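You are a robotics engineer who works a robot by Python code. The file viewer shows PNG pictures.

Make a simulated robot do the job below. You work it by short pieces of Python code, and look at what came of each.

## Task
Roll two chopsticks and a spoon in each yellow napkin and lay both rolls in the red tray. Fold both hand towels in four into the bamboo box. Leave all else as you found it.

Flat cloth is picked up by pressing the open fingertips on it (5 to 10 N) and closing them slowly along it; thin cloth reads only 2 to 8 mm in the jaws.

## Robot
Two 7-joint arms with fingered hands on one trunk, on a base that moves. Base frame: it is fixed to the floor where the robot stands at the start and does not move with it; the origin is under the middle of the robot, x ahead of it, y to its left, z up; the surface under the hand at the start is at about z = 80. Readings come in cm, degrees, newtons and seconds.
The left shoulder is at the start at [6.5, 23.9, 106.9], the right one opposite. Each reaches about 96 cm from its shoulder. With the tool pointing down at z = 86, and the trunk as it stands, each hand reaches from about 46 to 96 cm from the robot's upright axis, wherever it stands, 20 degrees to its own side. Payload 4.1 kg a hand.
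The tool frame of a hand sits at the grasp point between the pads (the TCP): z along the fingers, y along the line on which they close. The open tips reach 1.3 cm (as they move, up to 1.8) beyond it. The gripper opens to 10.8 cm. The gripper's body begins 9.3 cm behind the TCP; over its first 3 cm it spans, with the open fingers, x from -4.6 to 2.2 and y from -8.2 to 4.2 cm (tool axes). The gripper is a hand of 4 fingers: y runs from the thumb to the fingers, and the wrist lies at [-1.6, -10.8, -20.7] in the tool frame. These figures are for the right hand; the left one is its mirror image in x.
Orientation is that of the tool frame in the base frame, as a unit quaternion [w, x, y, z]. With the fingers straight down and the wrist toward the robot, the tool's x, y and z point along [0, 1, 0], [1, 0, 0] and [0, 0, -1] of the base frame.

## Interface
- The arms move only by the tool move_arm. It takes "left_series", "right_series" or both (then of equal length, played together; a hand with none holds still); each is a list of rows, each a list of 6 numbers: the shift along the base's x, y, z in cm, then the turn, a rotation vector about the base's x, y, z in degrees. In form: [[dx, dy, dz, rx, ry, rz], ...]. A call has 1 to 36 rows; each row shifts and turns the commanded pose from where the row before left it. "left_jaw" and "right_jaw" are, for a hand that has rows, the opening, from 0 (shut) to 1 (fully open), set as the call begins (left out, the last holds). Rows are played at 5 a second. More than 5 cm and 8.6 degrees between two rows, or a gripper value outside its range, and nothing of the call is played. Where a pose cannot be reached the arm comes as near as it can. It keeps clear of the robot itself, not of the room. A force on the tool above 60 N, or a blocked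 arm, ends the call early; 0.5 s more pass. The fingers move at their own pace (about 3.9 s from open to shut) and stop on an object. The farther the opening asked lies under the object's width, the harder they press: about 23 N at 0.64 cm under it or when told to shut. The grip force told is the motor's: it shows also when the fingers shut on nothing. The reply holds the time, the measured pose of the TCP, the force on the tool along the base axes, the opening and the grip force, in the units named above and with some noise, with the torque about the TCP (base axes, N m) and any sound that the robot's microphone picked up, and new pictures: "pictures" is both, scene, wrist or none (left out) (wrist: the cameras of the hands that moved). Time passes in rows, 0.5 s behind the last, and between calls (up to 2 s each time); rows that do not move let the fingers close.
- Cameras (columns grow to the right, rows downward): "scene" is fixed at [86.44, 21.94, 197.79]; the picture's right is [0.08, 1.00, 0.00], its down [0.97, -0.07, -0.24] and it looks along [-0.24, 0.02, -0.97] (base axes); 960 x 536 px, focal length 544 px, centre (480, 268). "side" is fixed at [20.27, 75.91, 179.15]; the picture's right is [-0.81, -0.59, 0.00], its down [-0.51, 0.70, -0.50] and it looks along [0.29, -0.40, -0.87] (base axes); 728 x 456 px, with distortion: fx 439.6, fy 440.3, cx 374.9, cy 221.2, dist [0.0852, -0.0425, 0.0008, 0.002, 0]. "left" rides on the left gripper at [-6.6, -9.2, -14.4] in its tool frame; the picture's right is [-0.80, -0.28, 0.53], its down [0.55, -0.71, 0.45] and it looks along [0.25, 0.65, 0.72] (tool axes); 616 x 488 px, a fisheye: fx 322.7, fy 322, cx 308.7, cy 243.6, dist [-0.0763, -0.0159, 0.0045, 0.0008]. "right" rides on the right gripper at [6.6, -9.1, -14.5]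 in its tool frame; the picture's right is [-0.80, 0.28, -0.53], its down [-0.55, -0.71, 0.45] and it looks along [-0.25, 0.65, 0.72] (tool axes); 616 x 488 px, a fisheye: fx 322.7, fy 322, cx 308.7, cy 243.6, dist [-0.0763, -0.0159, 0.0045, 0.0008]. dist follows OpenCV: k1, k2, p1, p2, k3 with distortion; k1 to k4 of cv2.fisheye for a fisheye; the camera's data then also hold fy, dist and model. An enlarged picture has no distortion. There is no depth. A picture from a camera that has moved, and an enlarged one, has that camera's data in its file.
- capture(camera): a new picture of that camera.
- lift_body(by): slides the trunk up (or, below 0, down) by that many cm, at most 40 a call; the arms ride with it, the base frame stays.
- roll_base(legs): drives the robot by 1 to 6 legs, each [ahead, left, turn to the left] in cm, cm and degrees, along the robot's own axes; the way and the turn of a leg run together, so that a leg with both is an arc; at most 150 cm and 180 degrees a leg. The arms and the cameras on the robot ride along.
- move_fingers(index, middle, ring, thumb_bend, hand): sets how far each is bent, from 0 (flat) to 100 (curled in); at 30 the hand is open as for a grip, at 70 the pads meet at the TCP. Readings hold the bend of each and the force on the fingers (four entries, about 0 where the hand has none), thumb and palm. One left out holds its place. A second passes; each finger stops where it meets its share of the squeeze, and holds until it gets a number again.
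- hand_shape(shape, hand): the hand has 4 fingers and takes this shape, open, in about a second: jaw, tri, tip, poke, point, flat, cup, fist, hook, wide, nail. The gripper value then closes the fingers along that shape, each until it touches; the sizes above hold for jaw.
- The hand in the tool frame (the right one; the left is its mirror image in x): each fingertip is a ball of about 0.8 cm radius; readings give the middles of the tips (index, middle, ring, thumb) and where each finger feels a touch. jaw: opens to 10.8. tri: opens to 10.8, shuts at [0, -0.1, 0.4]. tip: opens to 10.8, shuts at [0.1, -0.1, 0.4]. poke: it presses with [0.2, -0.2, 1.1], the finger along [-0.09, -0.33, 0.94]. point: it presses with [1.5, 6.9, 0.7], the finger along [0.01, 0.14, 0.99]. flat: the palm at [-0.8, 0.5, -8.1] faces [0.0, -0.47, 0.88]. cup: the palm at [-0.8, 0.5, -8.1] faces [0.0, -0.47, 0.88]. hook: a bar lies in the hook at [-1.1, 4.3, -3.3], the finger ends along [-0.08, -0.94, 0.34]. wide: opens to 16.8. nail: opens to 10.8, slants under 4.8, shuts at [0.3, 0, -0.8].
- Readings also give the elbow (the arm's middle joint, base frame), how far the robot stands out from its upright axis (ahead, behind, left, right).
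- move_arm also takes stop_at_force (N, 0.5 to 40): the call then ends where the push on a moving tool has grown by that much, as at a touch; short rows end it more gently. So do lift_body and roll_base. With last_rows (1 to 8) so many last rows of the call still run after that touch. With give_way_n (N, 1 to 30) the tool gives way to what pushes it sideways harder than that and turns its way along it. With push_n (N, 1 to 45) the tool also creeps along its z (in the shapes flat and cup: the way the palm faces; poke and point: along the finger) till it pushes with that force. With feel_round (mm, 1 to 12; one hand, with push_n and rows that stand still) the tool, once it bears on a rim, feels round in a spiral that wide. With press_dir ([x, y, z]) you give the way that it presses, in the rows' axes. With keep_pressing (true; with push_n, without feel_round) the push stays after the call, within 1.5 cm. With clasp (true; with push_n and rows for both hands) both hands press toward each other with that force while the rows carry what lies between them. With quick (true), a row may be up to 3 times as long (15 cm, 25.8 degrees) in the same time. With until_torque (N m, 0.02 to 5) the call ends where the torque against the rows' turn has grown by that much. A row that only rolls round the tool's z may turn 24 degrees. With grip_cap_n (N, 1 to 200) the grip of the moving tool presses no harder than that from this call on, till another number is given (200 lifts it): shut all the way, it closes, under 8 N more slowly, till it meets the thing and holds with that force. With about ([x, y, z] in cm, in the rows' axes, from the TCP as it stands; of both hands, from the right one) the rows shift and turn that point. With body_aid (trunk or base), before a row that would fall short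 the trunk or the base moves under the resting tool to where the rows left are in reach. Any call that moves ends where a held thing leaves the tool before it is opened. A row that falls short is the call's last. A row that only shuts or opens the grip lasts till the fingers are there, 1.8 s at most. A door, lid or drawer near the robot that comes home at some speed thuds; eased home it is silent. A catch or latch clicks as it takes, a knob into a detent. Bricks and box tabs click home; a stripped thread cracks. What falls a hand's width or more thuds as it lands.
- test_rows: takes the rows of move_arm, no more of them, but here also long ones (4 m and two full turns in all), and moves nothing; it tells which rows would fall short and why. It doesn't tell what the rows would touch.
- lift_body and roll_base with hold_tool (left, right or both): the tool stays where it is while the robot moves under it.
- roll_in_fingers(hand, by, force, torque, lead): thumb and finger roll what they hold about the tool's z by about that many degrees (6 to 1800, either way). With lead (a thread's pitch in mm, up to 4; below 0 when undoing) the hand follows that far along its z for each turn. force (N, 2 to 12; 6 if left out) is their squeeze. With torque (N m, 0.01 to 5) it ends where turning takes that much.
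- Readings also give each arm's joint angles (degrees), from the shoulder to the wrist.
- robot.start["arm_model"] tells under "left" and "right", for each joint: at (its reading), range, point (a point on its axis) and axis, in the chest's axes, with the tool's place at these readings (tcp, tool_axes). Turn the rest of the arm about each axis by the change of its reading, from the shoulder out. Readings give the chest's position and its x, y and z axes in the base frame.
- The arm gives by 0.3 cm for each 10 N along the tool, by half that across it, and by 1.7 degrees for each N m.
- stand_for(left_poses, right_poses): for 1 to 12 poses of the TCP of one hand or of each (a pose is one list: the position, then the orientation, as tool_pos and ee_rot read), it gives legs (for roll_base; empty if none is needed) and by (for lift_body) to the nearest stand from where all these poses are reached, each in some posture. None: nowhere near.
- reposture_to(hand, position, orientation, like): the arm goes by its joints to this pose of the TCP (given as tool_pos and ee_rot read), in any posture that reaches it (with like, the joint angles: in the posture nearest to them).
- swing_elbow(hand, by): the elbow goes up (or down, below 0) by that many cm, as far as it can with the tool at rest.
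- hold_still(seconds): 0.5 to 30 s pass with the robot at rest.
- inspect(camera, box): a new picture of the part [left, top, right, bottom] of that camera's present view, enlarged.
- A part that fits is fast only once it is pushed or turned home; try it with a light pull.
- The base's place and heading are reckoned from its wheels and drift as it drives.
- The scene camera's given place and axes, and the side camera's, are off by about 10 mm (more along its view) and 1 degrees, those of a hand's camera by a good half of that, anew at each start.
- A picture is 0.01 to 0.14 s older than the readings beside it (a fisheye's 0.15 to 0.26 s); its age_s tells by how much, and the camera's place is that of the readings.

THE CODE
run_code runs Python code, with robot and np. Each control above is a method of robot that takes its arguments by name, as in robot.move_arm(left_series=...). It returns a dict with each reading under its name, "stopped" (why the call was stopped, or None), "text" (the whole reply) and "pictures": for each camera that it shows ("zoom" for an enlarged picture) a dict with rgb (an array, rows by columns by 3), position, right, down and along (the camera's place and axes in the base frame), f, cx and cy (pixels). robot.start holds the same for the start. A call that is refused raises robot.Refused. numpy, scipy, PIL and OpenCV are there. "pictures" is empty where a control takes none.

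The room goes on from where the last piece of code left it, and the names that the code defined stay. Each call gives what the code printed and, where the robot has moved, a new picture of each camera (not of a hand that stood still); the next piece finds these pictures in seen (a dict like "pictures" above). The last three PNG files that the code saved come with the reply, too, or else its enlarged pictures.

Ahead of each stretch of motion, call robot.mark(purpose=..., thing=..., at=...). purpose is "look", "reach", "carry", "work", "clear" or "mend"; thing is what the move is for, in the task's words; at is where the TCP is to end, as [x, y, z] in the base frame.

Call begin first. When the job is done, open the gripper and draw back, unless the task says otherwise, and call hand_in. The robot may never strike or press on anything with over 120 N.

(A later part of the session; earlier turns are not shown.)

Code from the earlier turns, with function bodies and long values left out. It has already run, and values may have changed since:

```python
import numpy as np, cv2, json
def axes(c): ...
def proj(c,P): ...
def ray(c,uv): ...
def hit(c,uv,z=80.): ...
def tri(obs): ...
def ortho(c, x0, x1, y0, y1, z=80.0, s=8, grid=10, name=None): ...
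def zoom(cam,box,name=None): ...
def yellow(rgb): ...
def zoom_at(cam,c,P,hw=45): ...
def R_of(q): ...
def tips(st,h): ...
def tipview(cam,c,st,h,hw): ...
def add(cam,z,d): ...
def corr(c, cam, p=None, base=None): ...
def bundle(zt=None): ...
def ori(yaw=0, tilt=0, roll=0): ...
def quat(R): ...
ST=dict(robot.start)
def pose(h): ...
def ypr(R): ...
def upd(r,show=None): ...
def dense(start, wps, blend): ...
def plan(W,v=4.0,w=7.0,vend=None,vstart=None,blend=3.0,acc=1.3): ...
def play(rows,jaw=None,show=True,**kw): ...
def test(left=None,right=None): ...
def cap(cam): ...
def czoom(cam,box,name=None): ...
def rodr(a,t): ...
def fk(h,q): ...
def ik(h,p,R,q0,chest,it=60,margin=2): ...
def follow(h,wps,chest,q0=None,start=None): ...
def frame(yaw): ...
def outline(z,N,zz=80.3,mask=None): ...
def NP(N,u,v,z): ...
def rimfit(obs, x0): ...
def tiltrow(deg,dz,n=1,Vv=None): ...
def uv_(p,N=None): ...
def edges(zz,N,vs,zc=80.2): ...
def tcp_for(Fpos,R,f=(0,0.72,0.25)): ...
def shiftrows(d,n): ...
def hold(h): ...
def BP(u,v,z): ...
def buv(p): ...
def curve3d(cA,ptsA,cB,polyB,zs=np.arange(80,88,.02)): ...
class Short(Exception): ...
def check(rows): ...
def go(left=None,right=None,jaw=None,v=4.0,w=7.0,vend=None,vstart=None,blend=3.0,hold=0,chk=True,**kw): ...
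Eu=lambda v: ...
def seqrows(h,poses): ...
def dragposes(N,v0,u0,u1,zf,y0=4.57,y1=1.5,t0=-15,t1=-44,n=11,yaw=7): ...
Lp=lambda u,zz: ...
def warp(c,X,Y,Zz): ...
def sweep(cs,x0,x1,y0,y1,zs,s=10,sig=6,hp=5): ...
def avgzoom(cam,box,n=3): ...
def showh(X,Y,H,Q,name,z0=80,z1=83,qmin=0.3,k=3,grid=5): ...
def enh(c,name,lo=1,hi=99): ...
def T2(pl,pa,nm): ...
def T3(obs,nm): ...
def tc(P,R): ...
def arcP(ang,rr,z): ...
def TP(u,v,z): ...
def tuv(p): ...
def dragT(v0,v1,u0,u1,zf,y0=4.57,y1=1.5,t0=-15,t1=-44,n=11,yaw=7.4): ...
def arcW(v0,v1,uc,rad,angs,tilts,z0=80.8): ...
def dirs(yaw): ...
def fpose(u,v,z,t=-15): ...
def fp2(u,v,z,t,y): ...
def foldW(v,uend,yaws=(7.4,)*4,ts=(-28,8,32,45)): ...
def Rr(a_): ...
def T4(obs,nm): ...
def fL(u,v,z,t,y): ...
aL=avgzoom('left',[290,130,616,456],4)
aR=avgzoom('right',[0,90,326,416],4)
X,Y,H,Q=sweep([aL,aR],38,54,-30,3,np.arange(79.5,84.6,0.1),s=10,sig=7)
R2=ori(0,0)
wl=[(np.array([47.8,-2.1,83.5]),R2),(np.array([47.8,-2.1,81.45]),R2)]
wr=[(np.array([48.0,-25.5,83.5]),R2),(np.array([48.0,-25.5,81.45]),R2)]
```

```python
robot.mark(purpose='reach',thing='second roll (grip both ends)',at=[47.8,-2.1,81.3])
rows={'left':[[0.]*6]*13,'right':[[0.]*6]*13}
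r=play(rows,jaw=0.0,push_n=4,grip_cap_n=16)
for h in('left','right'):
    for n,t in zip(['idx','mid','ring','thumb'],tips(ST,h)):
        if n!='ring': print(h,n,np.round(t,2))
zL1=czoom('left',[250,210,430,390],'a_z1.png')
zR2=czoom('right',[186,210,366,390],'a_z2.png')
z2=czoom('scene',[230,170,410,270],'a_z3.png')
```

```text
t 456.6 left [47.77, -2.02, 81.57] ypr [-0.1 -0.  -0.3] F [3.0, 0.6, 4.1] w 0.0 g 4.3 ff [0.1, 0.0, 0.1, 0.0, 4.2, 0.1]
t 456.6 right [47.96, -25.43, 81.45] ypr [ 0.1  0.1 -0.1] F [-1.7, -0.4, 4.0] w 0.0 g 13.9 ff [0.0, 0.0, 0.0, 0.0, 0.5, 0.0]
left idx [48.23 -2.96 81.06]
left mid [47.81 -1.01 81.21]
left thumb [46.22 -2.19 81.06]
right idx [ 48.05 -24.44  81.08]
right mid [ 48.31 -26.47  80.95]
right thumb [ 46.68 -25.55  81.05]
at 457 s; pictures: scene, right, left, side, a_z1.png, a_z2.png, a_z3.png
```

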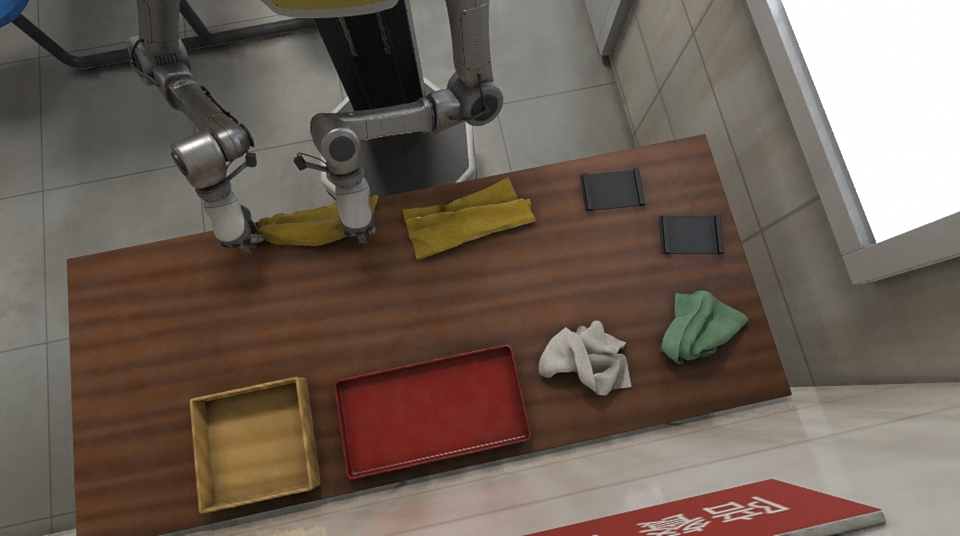

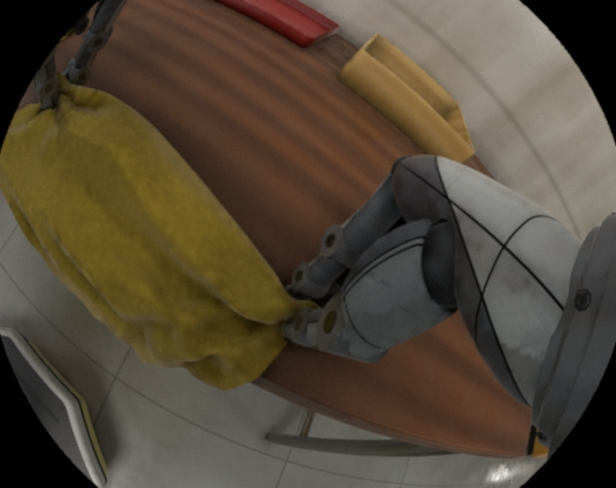

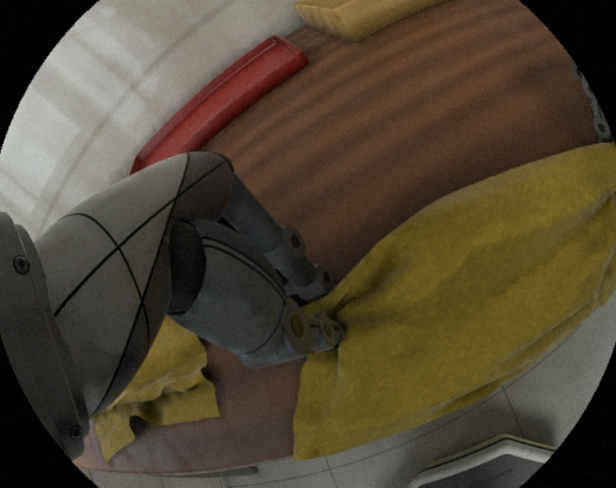

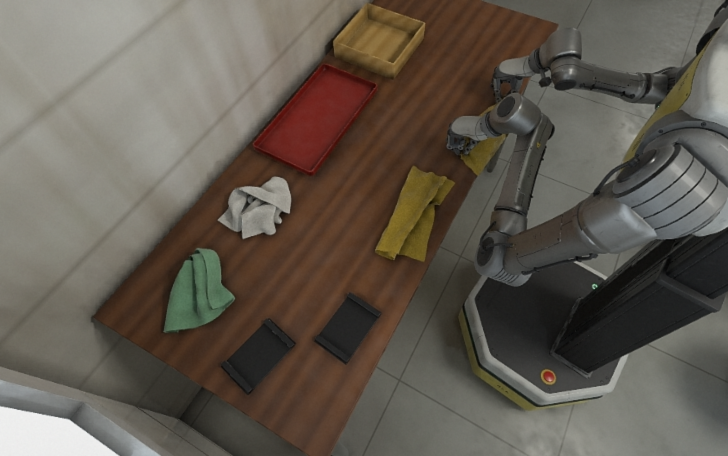

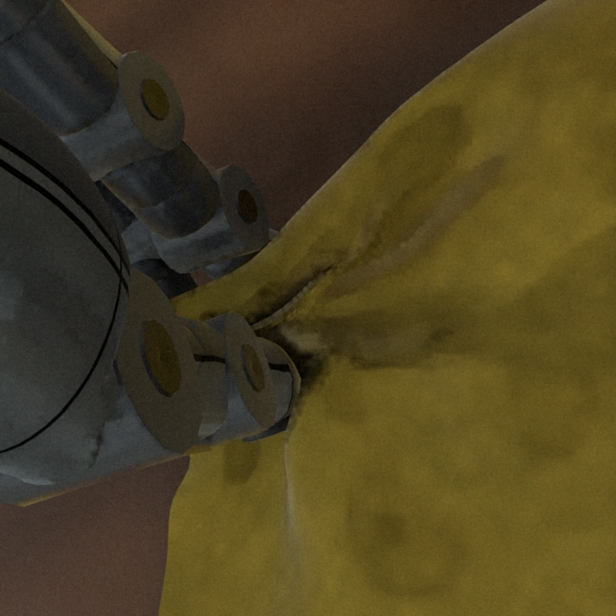

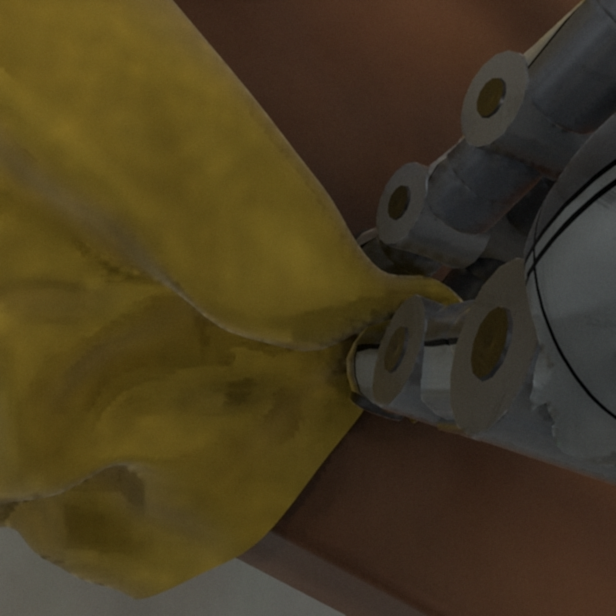

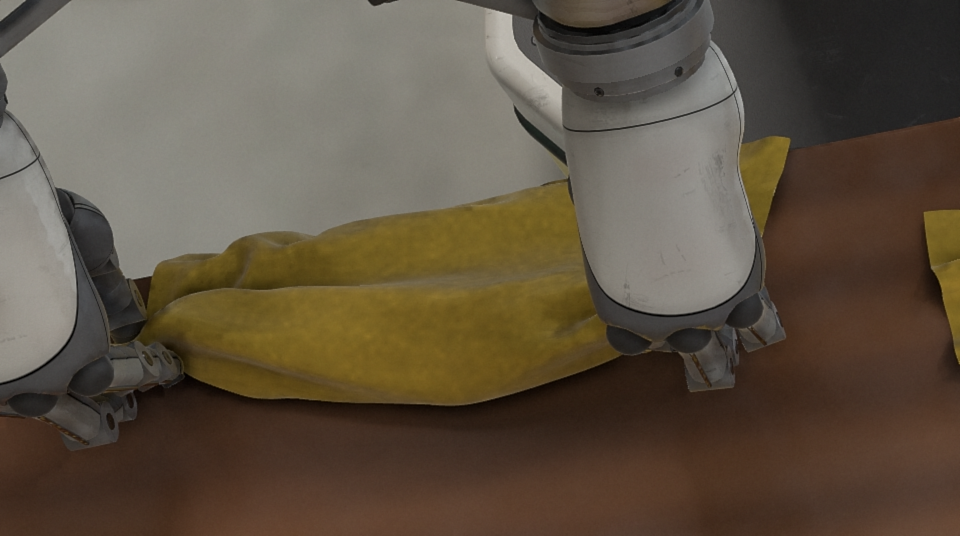

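```python
pl,Rl_=pose('left'); pr,Rr_=pose('right'); R2=ori(0,0)
wl=[(pl+[0,0,1.5],R2),(pl+[2.5,0,4.5],R2)]
wr=[(pr+[0,0,1.6],R2),(pr+[2.5,0,4.6],R2)]
robot.mark(purpose='carry',thing='second roll',at=[float(x) for x in wl[-1][0]])
r=go(left=wl,right=wr,v=0.9,vstart=0.3,vend=0.5,blend=1.5)
zL1=czoom('left',[250,150,616,460],'a_z1.png')
zR2=czoom('right',[0,80,366,446],'a_z2.png')
z2=czoom('scene',[230,170,410,270],'a_z3.png')
```

```text
t 458.5 left [50.21, -2.08, 85.87] ypr [-0.1 -0.  -0.2] F [1.3, 0.0, 0.8] w 0.0 g 4.8 ff [0.0, 0.1, 0.0, 0.0, 1.9, 0.1]
t 458.5 right [50.57, -25.4, 85.97] ypr [ 0.1  0.1 -0.1] F [-1.8, 1.2, 0.1] w 0.0 g 7.2 ff [0.1, 0.0, 0.0, 0.0, 0.0, 0.1]
at 459 s; pictures: scene, right, left, side, a_z1.png, a_z2.png, a_z3.png
```

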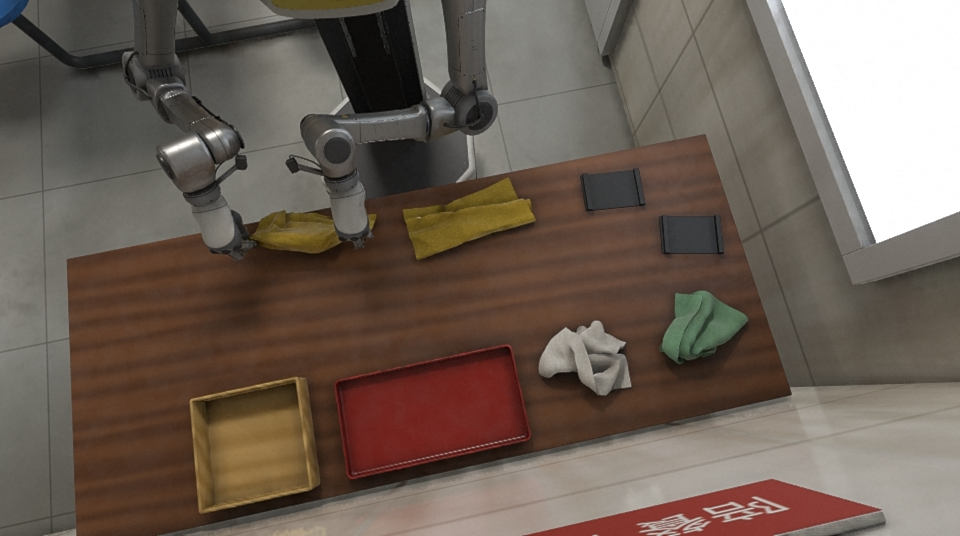

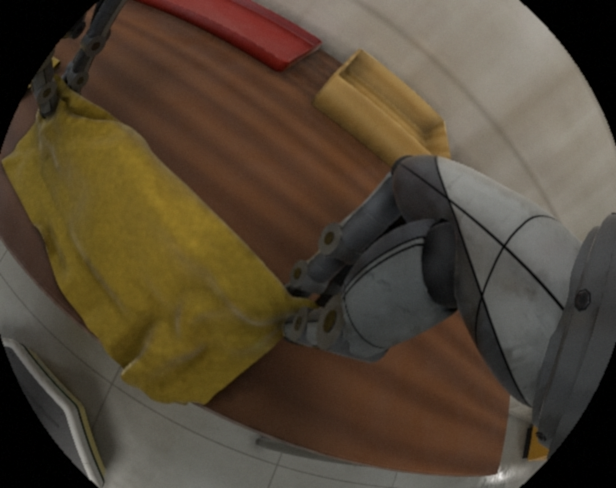

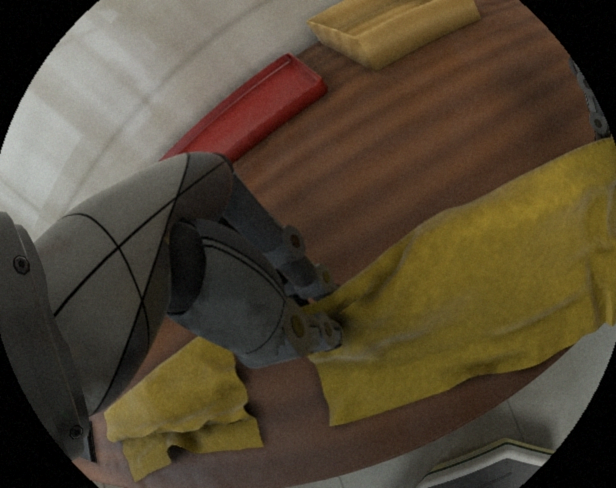

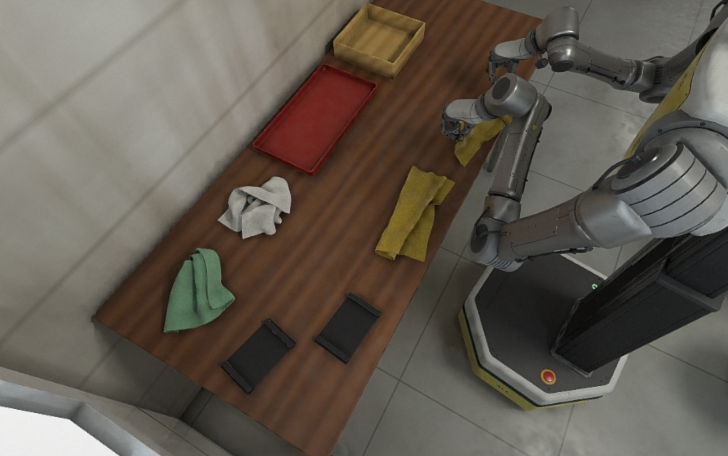

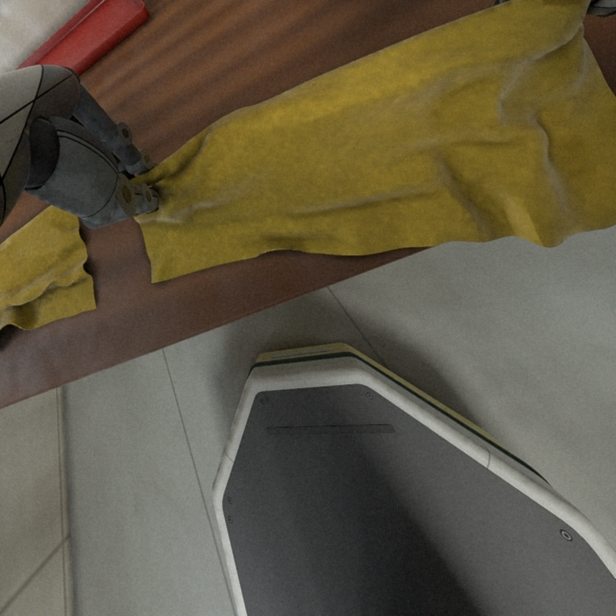

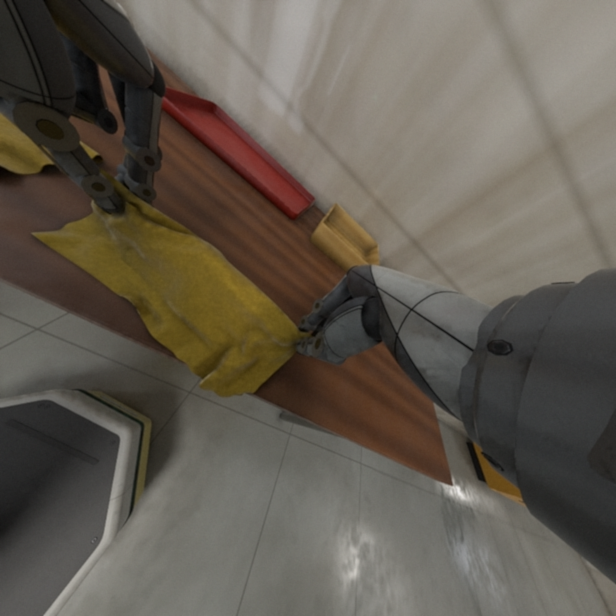

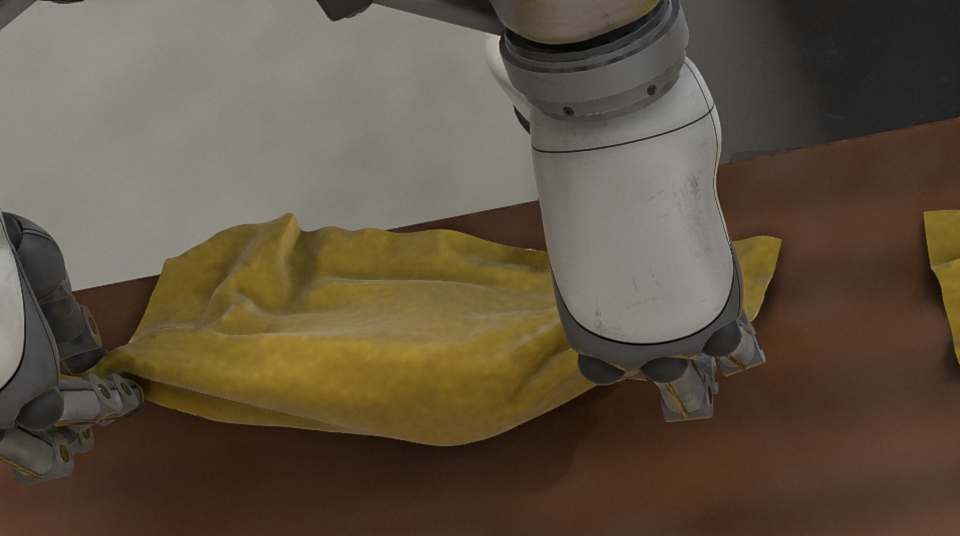

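```python
zD=czoom('side',[430,95,530,175],'a_z1.png')
zL1=czoom('left',[280,250,400,370],'a_z2.png')
zR2=czoom('right',[10,50,130,170],'a_z3.png')
for k in ST:
    if 'finger' in k or 'stand' in k or 'chest' in k or 'base' in k: print(k,ST[k])
```

```text
left_finger forces [0.0, 0.1, 0.0, 0.0, 1.9, 0.1]
left_fingertips [[-0.99, 0.34, 0.52], [0.91, 0.35, 0.5], [2.67, -0.61, -6.78], [0.03, -1.56, 0.51]]
right_finger forces [0.1, 0.0, 0.0, 0.0, 0.0, 0.1]
right_fingertips [[1.11, 0.22, 0.36], [-1.08, 0.17, 0.47], [-2.76, -0.56, -7.11], [0.05, -1.28, 0.4]]
stands out [55.0, 29.0, 32.0, 51.0]
chest position [0.36, -0.15, 125.87]
chest axes [[1.0, 0.0, -0.0029], [0.0, 1.0, 0.0012], [0.0029, -0.0012, 1.0]]
at 459 s; pictures: a_z1.png, a_z2.png, a_z3.png
```

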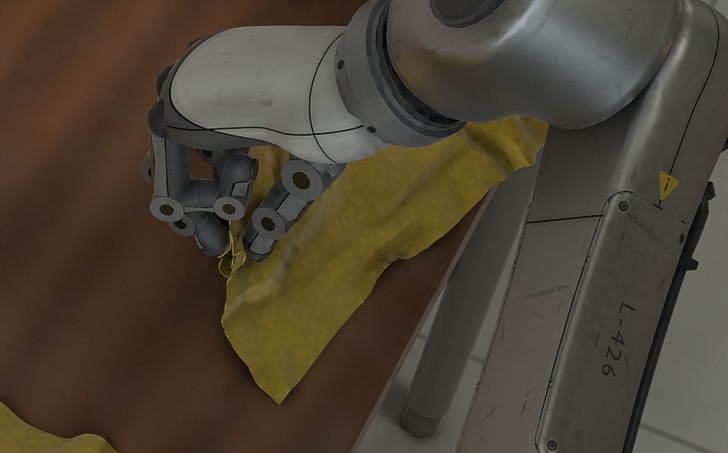

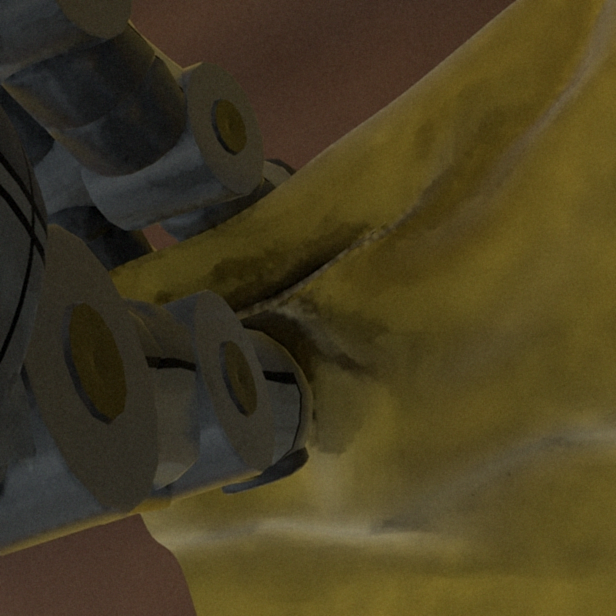

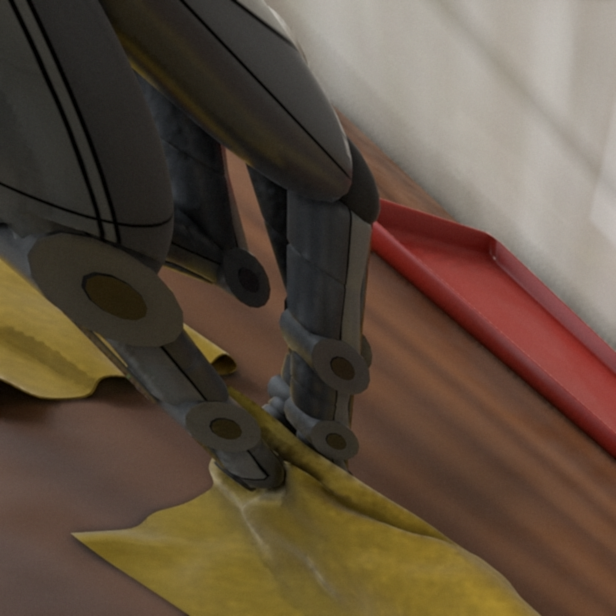

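```python
cS=cap('scene'); cD=cap('side')
TC=np.array([88.0,12.05,0]); ut,vt=dirs(6.7)
def TR(a,b,z): return TC+ut*a+vt*b+np.array([0,0,z])
hw=11.66
for B in ([8,12],[12,12]):
    chest=np.array(ST['chest position'])+[B[0],B[1],0]
    print('base',B)
    for h,s in(('left',1),('right',-1)):
        p0=pose(h)[0]+[B[0],B[1],0]
        follow(h,[(p0+[8,0,7],ori(0,0)),(TR(7.5,s*hw,91),ori(6.7,-15)),(TR(3,s*hw,82.3),ori(6.7,-5)),(TR(3,s*hw,92),ori(6.7,-5)),(np.array([49.5,24,92])+dirs(15)[1]*s*hw,ori(15,0)),(np.array([49.5,24,81.4])+dirs(15)[1]*s*hw,ori(15,0)),(TR(-4,s*hw,82.3),ori(6.7,0))],chest)
print(ST['robot x, y, heading'],ST['left_bend'],ST['right_bend'])
```

```text
base [8, 12]
   left [66.21  9.92 92.87] [0. 0. 0.] err 0.0 [  35.    5.  -47.  106.   -3. -107.   62.] elbow [39. 34. 96.]
   left [94.08839908 24.5054003  91.        ] [  6.7 -15.   -0. ] err 0.0 [ 51.  14. -40.  59.  -1. -61.  64.] elbow [ 48.  38. 105.]
   left [89.61913115 23.98038198 82.3       ] [ 6.7 -5.   0. ] err 0.0 [ 47.  12. -41.  56.   4. -63.  61.] elbow [ 46.  37. 102.]
   left [89.61913115 23.98038198 92.        ] [ 6.7 -5.   0. ] err 0.0 [ 51.  15. -37.  69.   8. -76.  57.] elbow [ 48.  39. 105.]
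   left [46.48216993 35.26269513 92.        ] [15.  0.  0.] err 0.9 [ -7. -21. -14. 142. -39. -99.   5.] elbow [14. 21. 90.]
   left [46.48216993 35.26269513 81.4       ] [15.  0.  0.] err 0.0 [-21. -19. -13. 132. -30. -77.  12.] elbow [ 6. 22. 91.]
   left [82.66693661 23.16368683 82.3       ] [6.7 0.  0. ] err 0.0 [ 37. -13.   1.  67. -26. -70.  30.] elbow [39. 25. 97.]
   right [ 66.57 -13.4   92.97] [0. 0. 0.] err 0.0 [ 19.  32. -21. 124.  23. -92.  32.] elbow [ 31. -31.  96.]
   right [96.80916067  1.34466075 91.        ] [  6.7 -15.   -0. ] err 0.0 [ 54.  13. -32.  52.  18. -45.  24.] elbow [ 49. -13. 106.]
   right [92.33989274  0.81964244 82.3       ] [ 6.7 -5.   0. ] err 0.0 [ 51.  11. -34.  49.  22. -48.  21.] elbow [ 48. -13. 104.]
   right [92.33989274  0.81964244 92.        ] [ 6.7 -5.   0. ] err 0.0 [ 53.  15. -31.  63.  24. -62.  23.] elbow [ 49. -15. 106.]
   right [52.51783007 12.73730487 92.        ] [15.  0.  0.] err 0.0 [  20.    9.  -53.  131.   -1. -105.   39.] elbow [ 31. -15.  91.]
   right [52.51783007 12.73730487 81.4       ] [15.  0.  0.] err 0.0 [ 12.  14. -57. 120.  -6. -86.  41.] elbow [ 25. -19.  89.]
   right [8.53876982e+01 2.94727798e-03 8.23000000e+01] [6.7 0.  0. ] err 0.0 [ 43.  18. -37.  71.  23. -62.  28.] elbow [ 44. -18. 101.]
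base [12, 12]
   left [70.21  9.92 92.87] [0. 0. 0.] err 0.0 [  35.    5.  -47.  106.   -3. -107.   62.] elbow [43. 34. 96.]
   left [94.08839908 24.5054003  91.        ] [  6.7 -15.   -0. ] err 0.0 [ 46.  16. -39.  71.  -3. -68.  64.] elbow [ 50.  40. 102.]
   left [89.61913115 23.98038198 82.3       ] [ 6.7 -5.   0. ] err 0.0 [ 42.  14. -41.  69.   1. -69.  62.] elbow [ 48.  39. 100.]
   left [89.61913115 23.98038198 92.        ] [ 6.7 -5.   0. ] err 0.0 [ 46.  16. -37.  80.   6. -82.  58.] elbow [ 50.  40. 102.]
   left [46.48216993 35.26269513 92.        ] [15.  0.  0.] err 3.0 [-14. -21. -21. 142. -46. -97.   8.] elbow [14. 21. 91.]
   left [46.48216993 35.26269513 81.4       ] [15.  0.  0.] err 1.4 [-29. -18. -17. 136. -30. -74.  13.] elbow [ 6. 22. 92.]
   left [82.66693661 23.16368683 82.3       ] [6.7 0.  0. ] err 0.0 [ 30. -15.  -0.  77. -28. -73.  27.] elbow [39. 24. 95.]
   right [ 70.57 -13.4   92.97] [0. 0. 0.] err 0.0 [ 19.  32. -21. 124.  23. -92.  32.] elbow [ 35. -31.  96.]
   right [96.80916067  1.34466075 91.        ] [  6.7 -15.   -0. ] err 0.0 [ 47.  15. -32.  67.  14. -52.  27.] elbow [ 51. -16. 103.]
   right [92.33989274  0.81964244 82.3       ] [ 6.7 -5.   0. ] err 0.0 [ 44.  14. -34.  64.  18. -55.  25.] elbow [ 49. -16. 101.]
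   right [92.33989274  0.81964244 92.        ] [ 6.7 -5.   0. ] err 0.0 [ 47.  17. -31.  75.  21. -68.  26.] elbow [ 51. -17. 103.]
   right [52.51783007 12.73730487 92.        ] [15.  0.  0.] err 0.0 [  17.    9.  -58.  136.   -6. -108.   41.] elbow [ 32. -15.  90.]
   right [52.51783007 12.73730487 81.4       ] [15.  0.  0.] err 0.0 [  9.  15. -62. 124. -10. -88.  44.] elbow [ 27. -19.  89.]
   right [8.53876982e+01 2.94727798e-03 8.23000000e+01] [6.7 0.  0. ] err 0.0 [ 38.  20. -39.  81.  21. -66.  32.] elbow [ 46. -21.  99.]
[0.12, 0.02, 0.1] [69.0, 71.0, 100.0, 70.0] [70.0, 71.0, 100.0, 70.0]
at 459 s; pictures: none, as the robot has not moved
```

```python
pl,Rl_=pose('left'); pr,Rr_=pose('right'); R2=ori(0,0)
hw=np.linalg.norm(pl-pr)/2; print(hw)
mid=np.array([60.0,-13.7,92.5]); R3=ori(3,-4); v3=dirs(3)[1]
wl=[(mid+v3*hw,R3)]; wr=[(mid-v3*hw,R3)]
robot.mark(purpose='carry',thing='second roll',at=[float(x) for x in wl[-1][0]])
r=go(left=wl,right=wr,v=1.8,vstart=0.5,vend=0.5)
zD=czoom('side',[400,80,520,175],'a_z1.png')
z2=czoom('scene',[200,190,400,320],'a_z3.png')
```

```text
11.661496473437703
t 460.8 left [59.42, -2.1, 92.51] ypr [ 2.8 -3.9 -0. ] F [2.0, -0.3, 1.2] w 0.0 g 4.8 ff [0.0, 0.1, 0.1, 0.0, 1.9, 0.0]
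t 460.8 right [60.57, -25.37, 92.48] ypr [ 2.8 -4.4  0.2] F [-1.7, -1.0, 0.7] w 0.0 g 7.2 ff [0.0, 0.0, 0.0, 0.1, 0.0, 0.0]
at 462 s; pictures: scene, right, left, side, a_z1.png, a_z3.png
```

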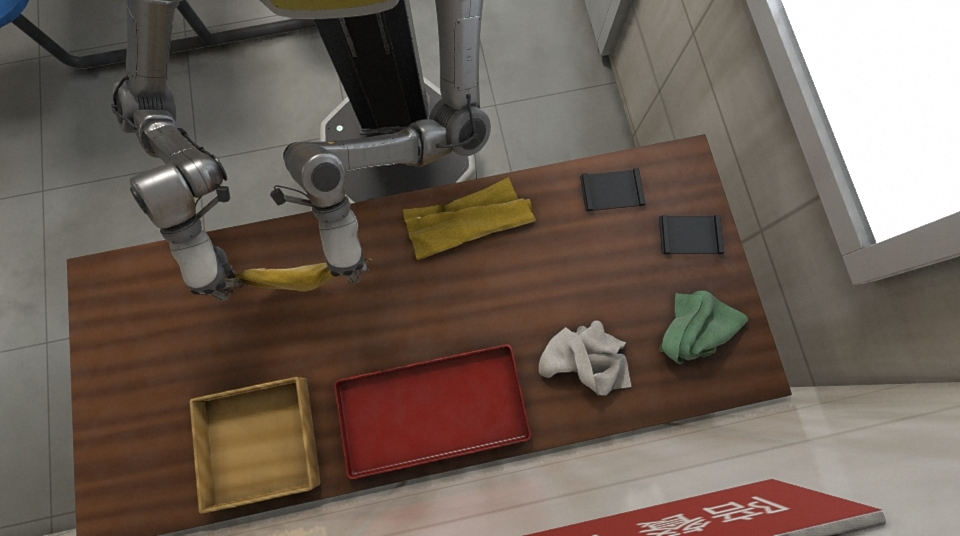

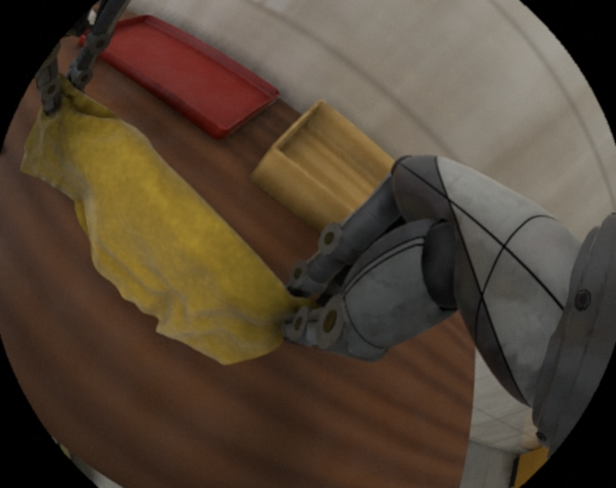

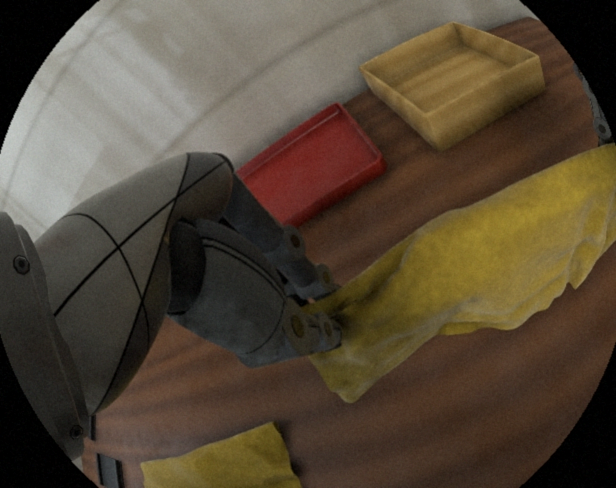

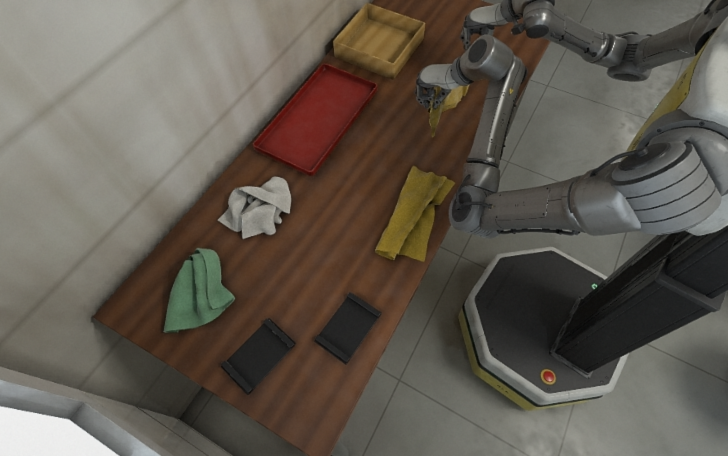

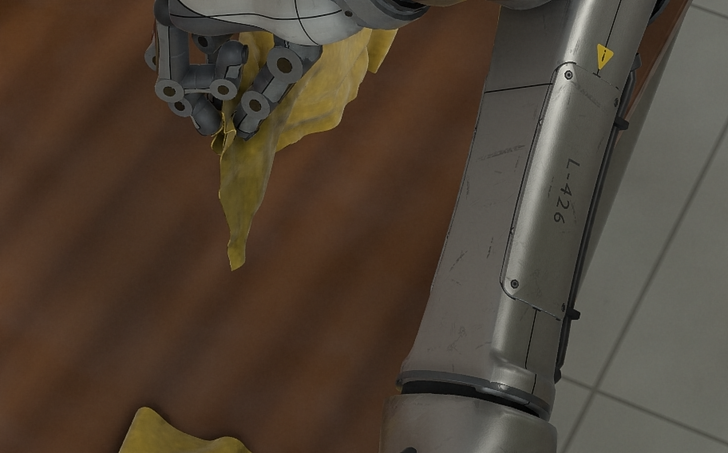

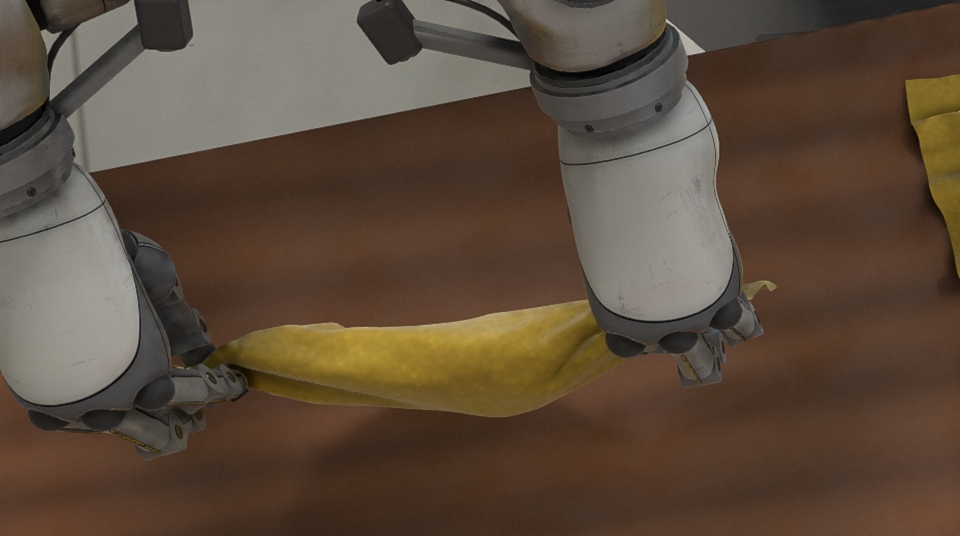

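```python
cL=cap('left'); cR=cap('right')
T3([(cL,(350,402)),(cR,(22,170))],'left corner')
T3([(cL,(441,334)),(cR,(76,204))],'notch')
T3([(cL,(577,288)),(cR,(157,331))],'right notch')
T3([(cL,(512,329)),(cR,(95,265))],'mid')
robot.mark(purpose='carry',thing='second roll',at=[66.0,10.0,92.5])
r=upd(robot.roll_base(legs=[[6.5,12.0,0]]),['left','right'])
print(ST['robot x, y, heading'],ST['chest position'])
```

```text
left corner [55.42  0.23 84.28] [0.02, 0.02]
notch [58.   -7.73 85.16] [0.05, 0.05]
right notch [ 56.6  -19.35  83.41] [0.07, 0.07]
mid [ 56.26 -12.71  84.5 ] [0.04, 0.04]
t 468.1 left [65.61, 9.81, 92.51] ypr [ 3.4 -3.9  0.5] F [1.8, -0.9, 1.9] w 0.0 g 4.5 ff [0.1, 0.1, 0.0, 0.0, 2.0, 0.0]
t 468.1 right [66.79, -13.48, 92.48] ypr [ 2.9 -4.2  0. ] F [-0.6, -0.2, 1.3] w 0.0 g 7.2 ff [0.1, 0.0, 0.0, 0.0, 0.0, 0.0]
[6.03, 11.72, 0.1] [6.66, 11.66, 125.88]
at 469 s; pictures: scene, right, left, side
```

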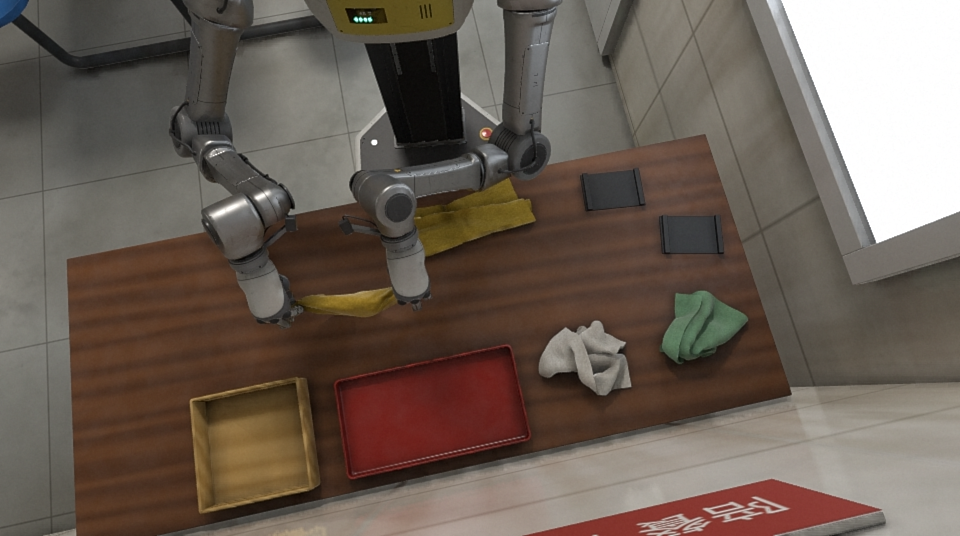

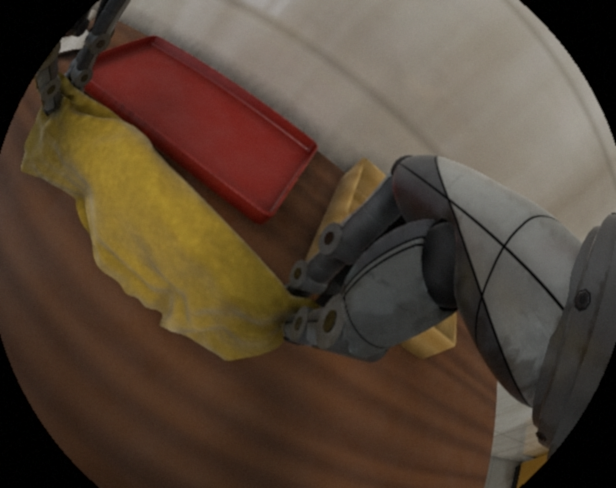

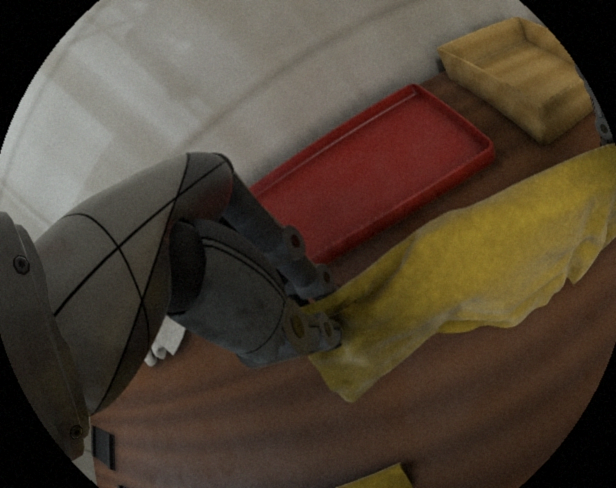

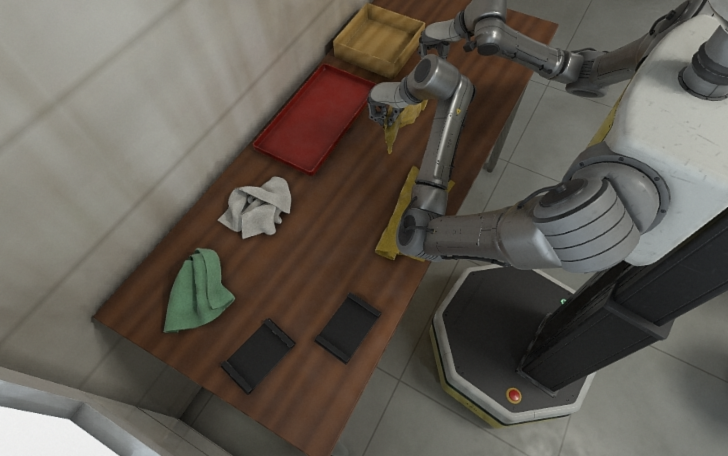

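```python
zL=czoom('left',[380,50,520,190],'a_z1.png'); zR=czoom('right',[220,110,340,230],'a_z2.png'); zS=czoom('scene',[300,360,420,490],'a_z3.png')
```

```text
at 471 s; pictures: a_z1.png, a_z2.png, a_z3.png
```

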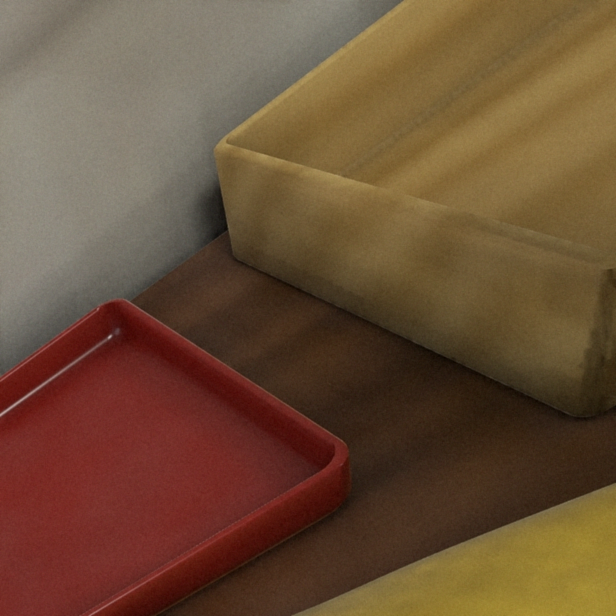

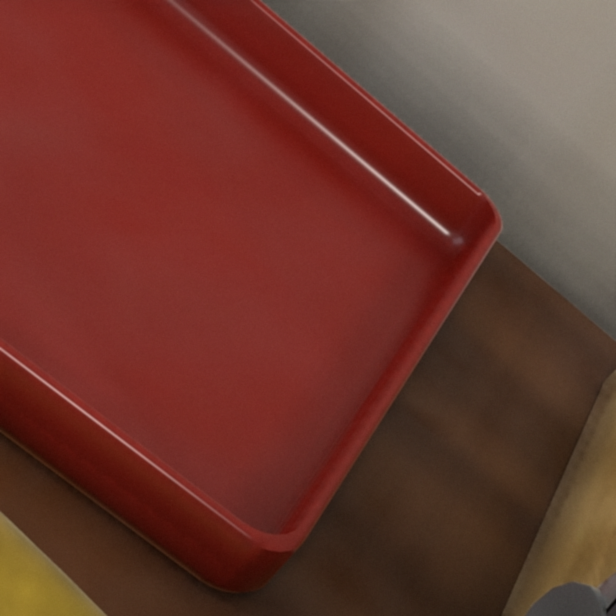

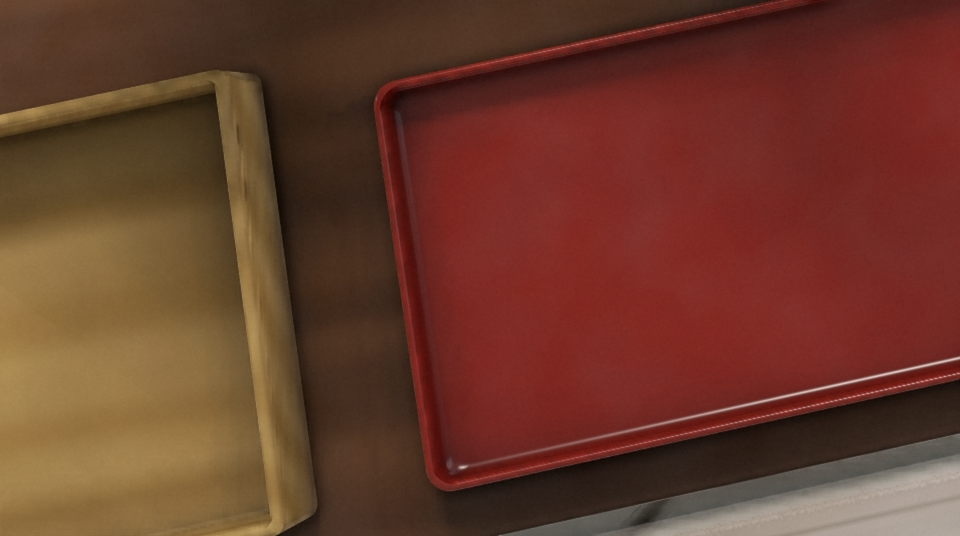

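```python
T3([(zL,(345,445)),(zR,(281,546))],'tray near right (hands)')
T3([(zL,(114,301)),(zR,(496,211))],'tray far right (hands)')
print(hit(zS,(379,89),82.2),hit(zS,(436,486),82.2))
T3([(zL,(345,445)),(zS,(379,89))],'near right L+S')
T3([(zL,(114,301)),(zS,(436,486))],'far right L+S')
T3([(zL,(217,150)),(zS,(277,530))],'box far left top L+S')
T3([(zL,(612,270)),(zS,(219,73))],'box near left top L+S')
T3([(zL,(234,258)),(zS,(315,510))],'box far left bottom L+S')
print('table far edge',hit(zS,(900,447),80),hit(zS,(560,522),80),hit(zL,(180,265),80),hit(zR,(560,292),80))
```

```text
tray near right (hands) [80.49 -7.91 83.21] [0.21, 0.21]
tray far right (hands) [98.85 -5.43 83.02] [0.02, 0.02]
[[80.76 -7.87 82.2 ]] [[99.93 -5.43 82.2 ]]
near right L+S [80.78 -7.8  83.2 ] [0.19, 0.19]
far right L+S [99.9  -5.49 82.44] [0.12, 0.12]
box far left top L+S [100.86 -12.12  85.81] [0.06, 0.06]
box near left top L+S [ 79.54 -14.76  85.91] [0.04, 0.04]
box far left bottom L+S [100.8  -11.94  80.2 ] [0.05, 0.05]
table far edge [[100.16  17.11  80.  ]] [[102.34   0.12  80.  ]] [[103.66 -10.12  80.  ]] [[103.41  -8.65  80.  ]]
at 471 s; pictures: none, as the robot has not moved
```

```python
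def two(a,z,t,b=0.0,yaw=6.7,hw_=None):
    hw_=hw if hw_ is None else hw_
    R=ori(yaw,t); v_=dirs(yaw)[1]; m=TR(a,b,z)
    return (tc(m+v_*hw_,R),R),(tc(m-v_*hw_,R),R)
W=[two(-11,94,-8,b=-4),two(3,93.5,-16),two(8.5,90.0,-22)]
robot.mark(purpose='carry',thing='second roll',at=[float(x) for x in W[-1][0][0]])
r=go(left=[w[0] for w in W],right=[w[1] for w in W],v=2.5,vstart=0.6,vend=0.5,blend=5)
```

```text
t 475.4 left [95.29, 24.76, 90.55] ypr [  6.8 -22.1   0. ] F [0.4, 0.1, 2.5] w 0.0 g 4.8 ff [0.0, 0.0, 0.1, 0.0, 2.0, 0.0]
t 475.4 right [98.06, 1.62, 90.48] ypr [  6.5 -22.    0.2] F [-4.1, -2.9, 2.9] w 0.0 g 6.8 ff [0.1, 0.0, 0.1, 0.1, 0.1, 0.0]
at 476 s; pictures: scene, right, left, side
```

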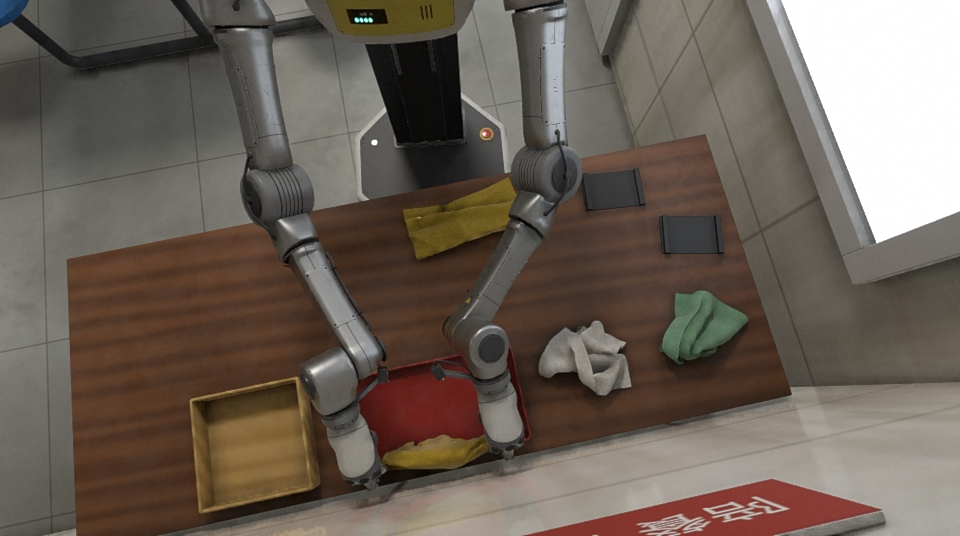

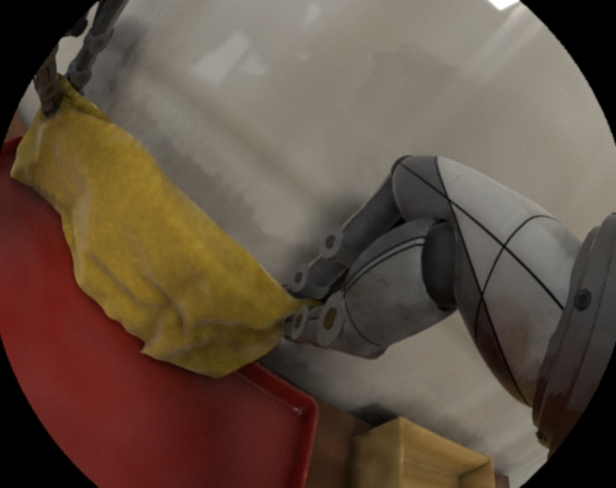

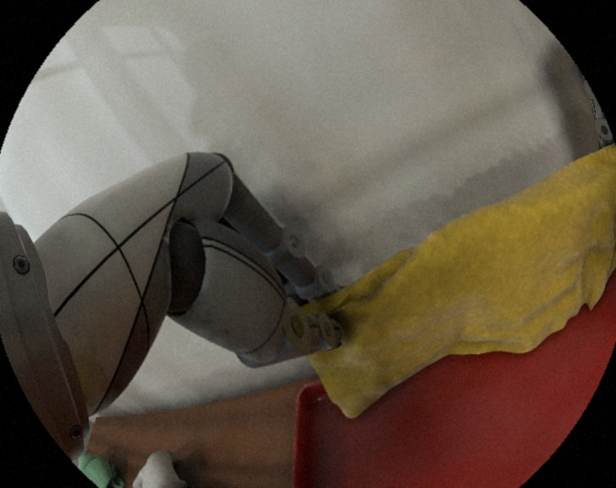

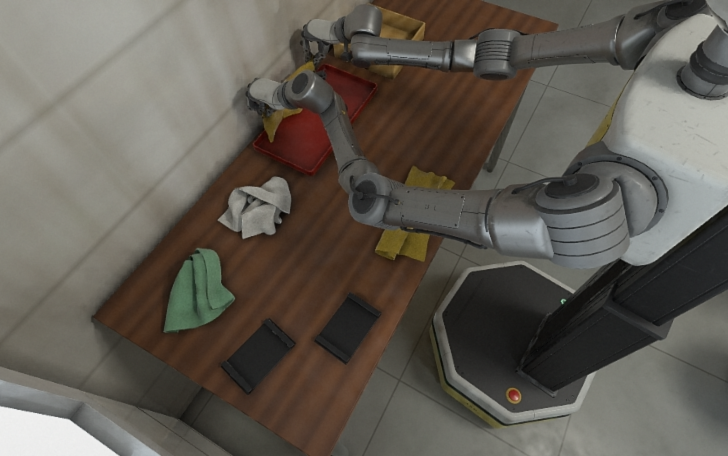

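```python
cL=cap('left'); cR=cap('right')
def T5(obs,nm):
    P,err=tri(obs); q=P-TC; print(nm,'a,b,z',np.round([q@ut,q@vt,P[2]],2),err); return P
T5([(cL,(354,417)),(cR,(11,175))],'left corner')
T5([(cL,(590,310)),(cR,(142,351))],'right notch')
T5([(cL,(520,352)),(cR,(78,285))],'mid')
T5([(cL,(447,356)),(cR,(61,217))],'notch')
zD=czoom('side',[235,50,345,160],'a_z1.png')
```

```text
left corner a,b,z [ 5.72 13.66 82.18] [0.06, 0.06]
right notch a,b,z [ 5.67 -5.33 80.71] [0.02, 0.02]
mid a,b,z [ 5.95  1.35 80.9 ] [0.19, 0.19]
notch a,b,z [ 7.83  6.31 82.35] [0.06, 0.06]
at 476 s; pictures: a_z1.png
```

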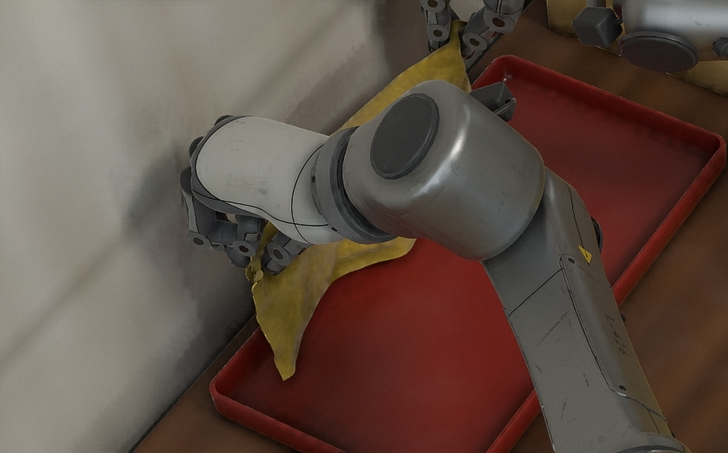

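```python
W=[two(6.5,89.0,-22),two(3.2,86.8,-20)]
robot.mark(purpose='carry',thing='second roll (lay it in the tray on its flap)',at=[float(x) for x in two(1.2,82,-10)[0][0]])
r=go(left=[w[0] for w in W],right=[w[1] for w in W],v=0.9,vstart=0.5,vend=0.5,blend=2)
zD=czoom('side',[235,50,345,160],'a_z1.png')
zS=czoom('scene',[340,380,540,490],'a_z2.png')
```

```text
t 478.5 left [90.05, 24.08, 87.34] ypr [  6.8 -20.1  -0.1] F [0.9, -2.1, 2.8] w 0.0 g 4.8 ff [0.0, 0.1, 0.0, 0.1, 1.9, 0.0]
t 478.5 right [92.68, 0.89, 87.4] ypr [  6.9 -20.2  -0.1] F [-2.9, 0.9, 2.2] w 0.0 g 7.3 ff [0.0, 0.0, 0.1, 0.0, 0.0, 0.0]
at 479 s; pictures: scene, right, left, side, a_z1.png, a_z2.png
```

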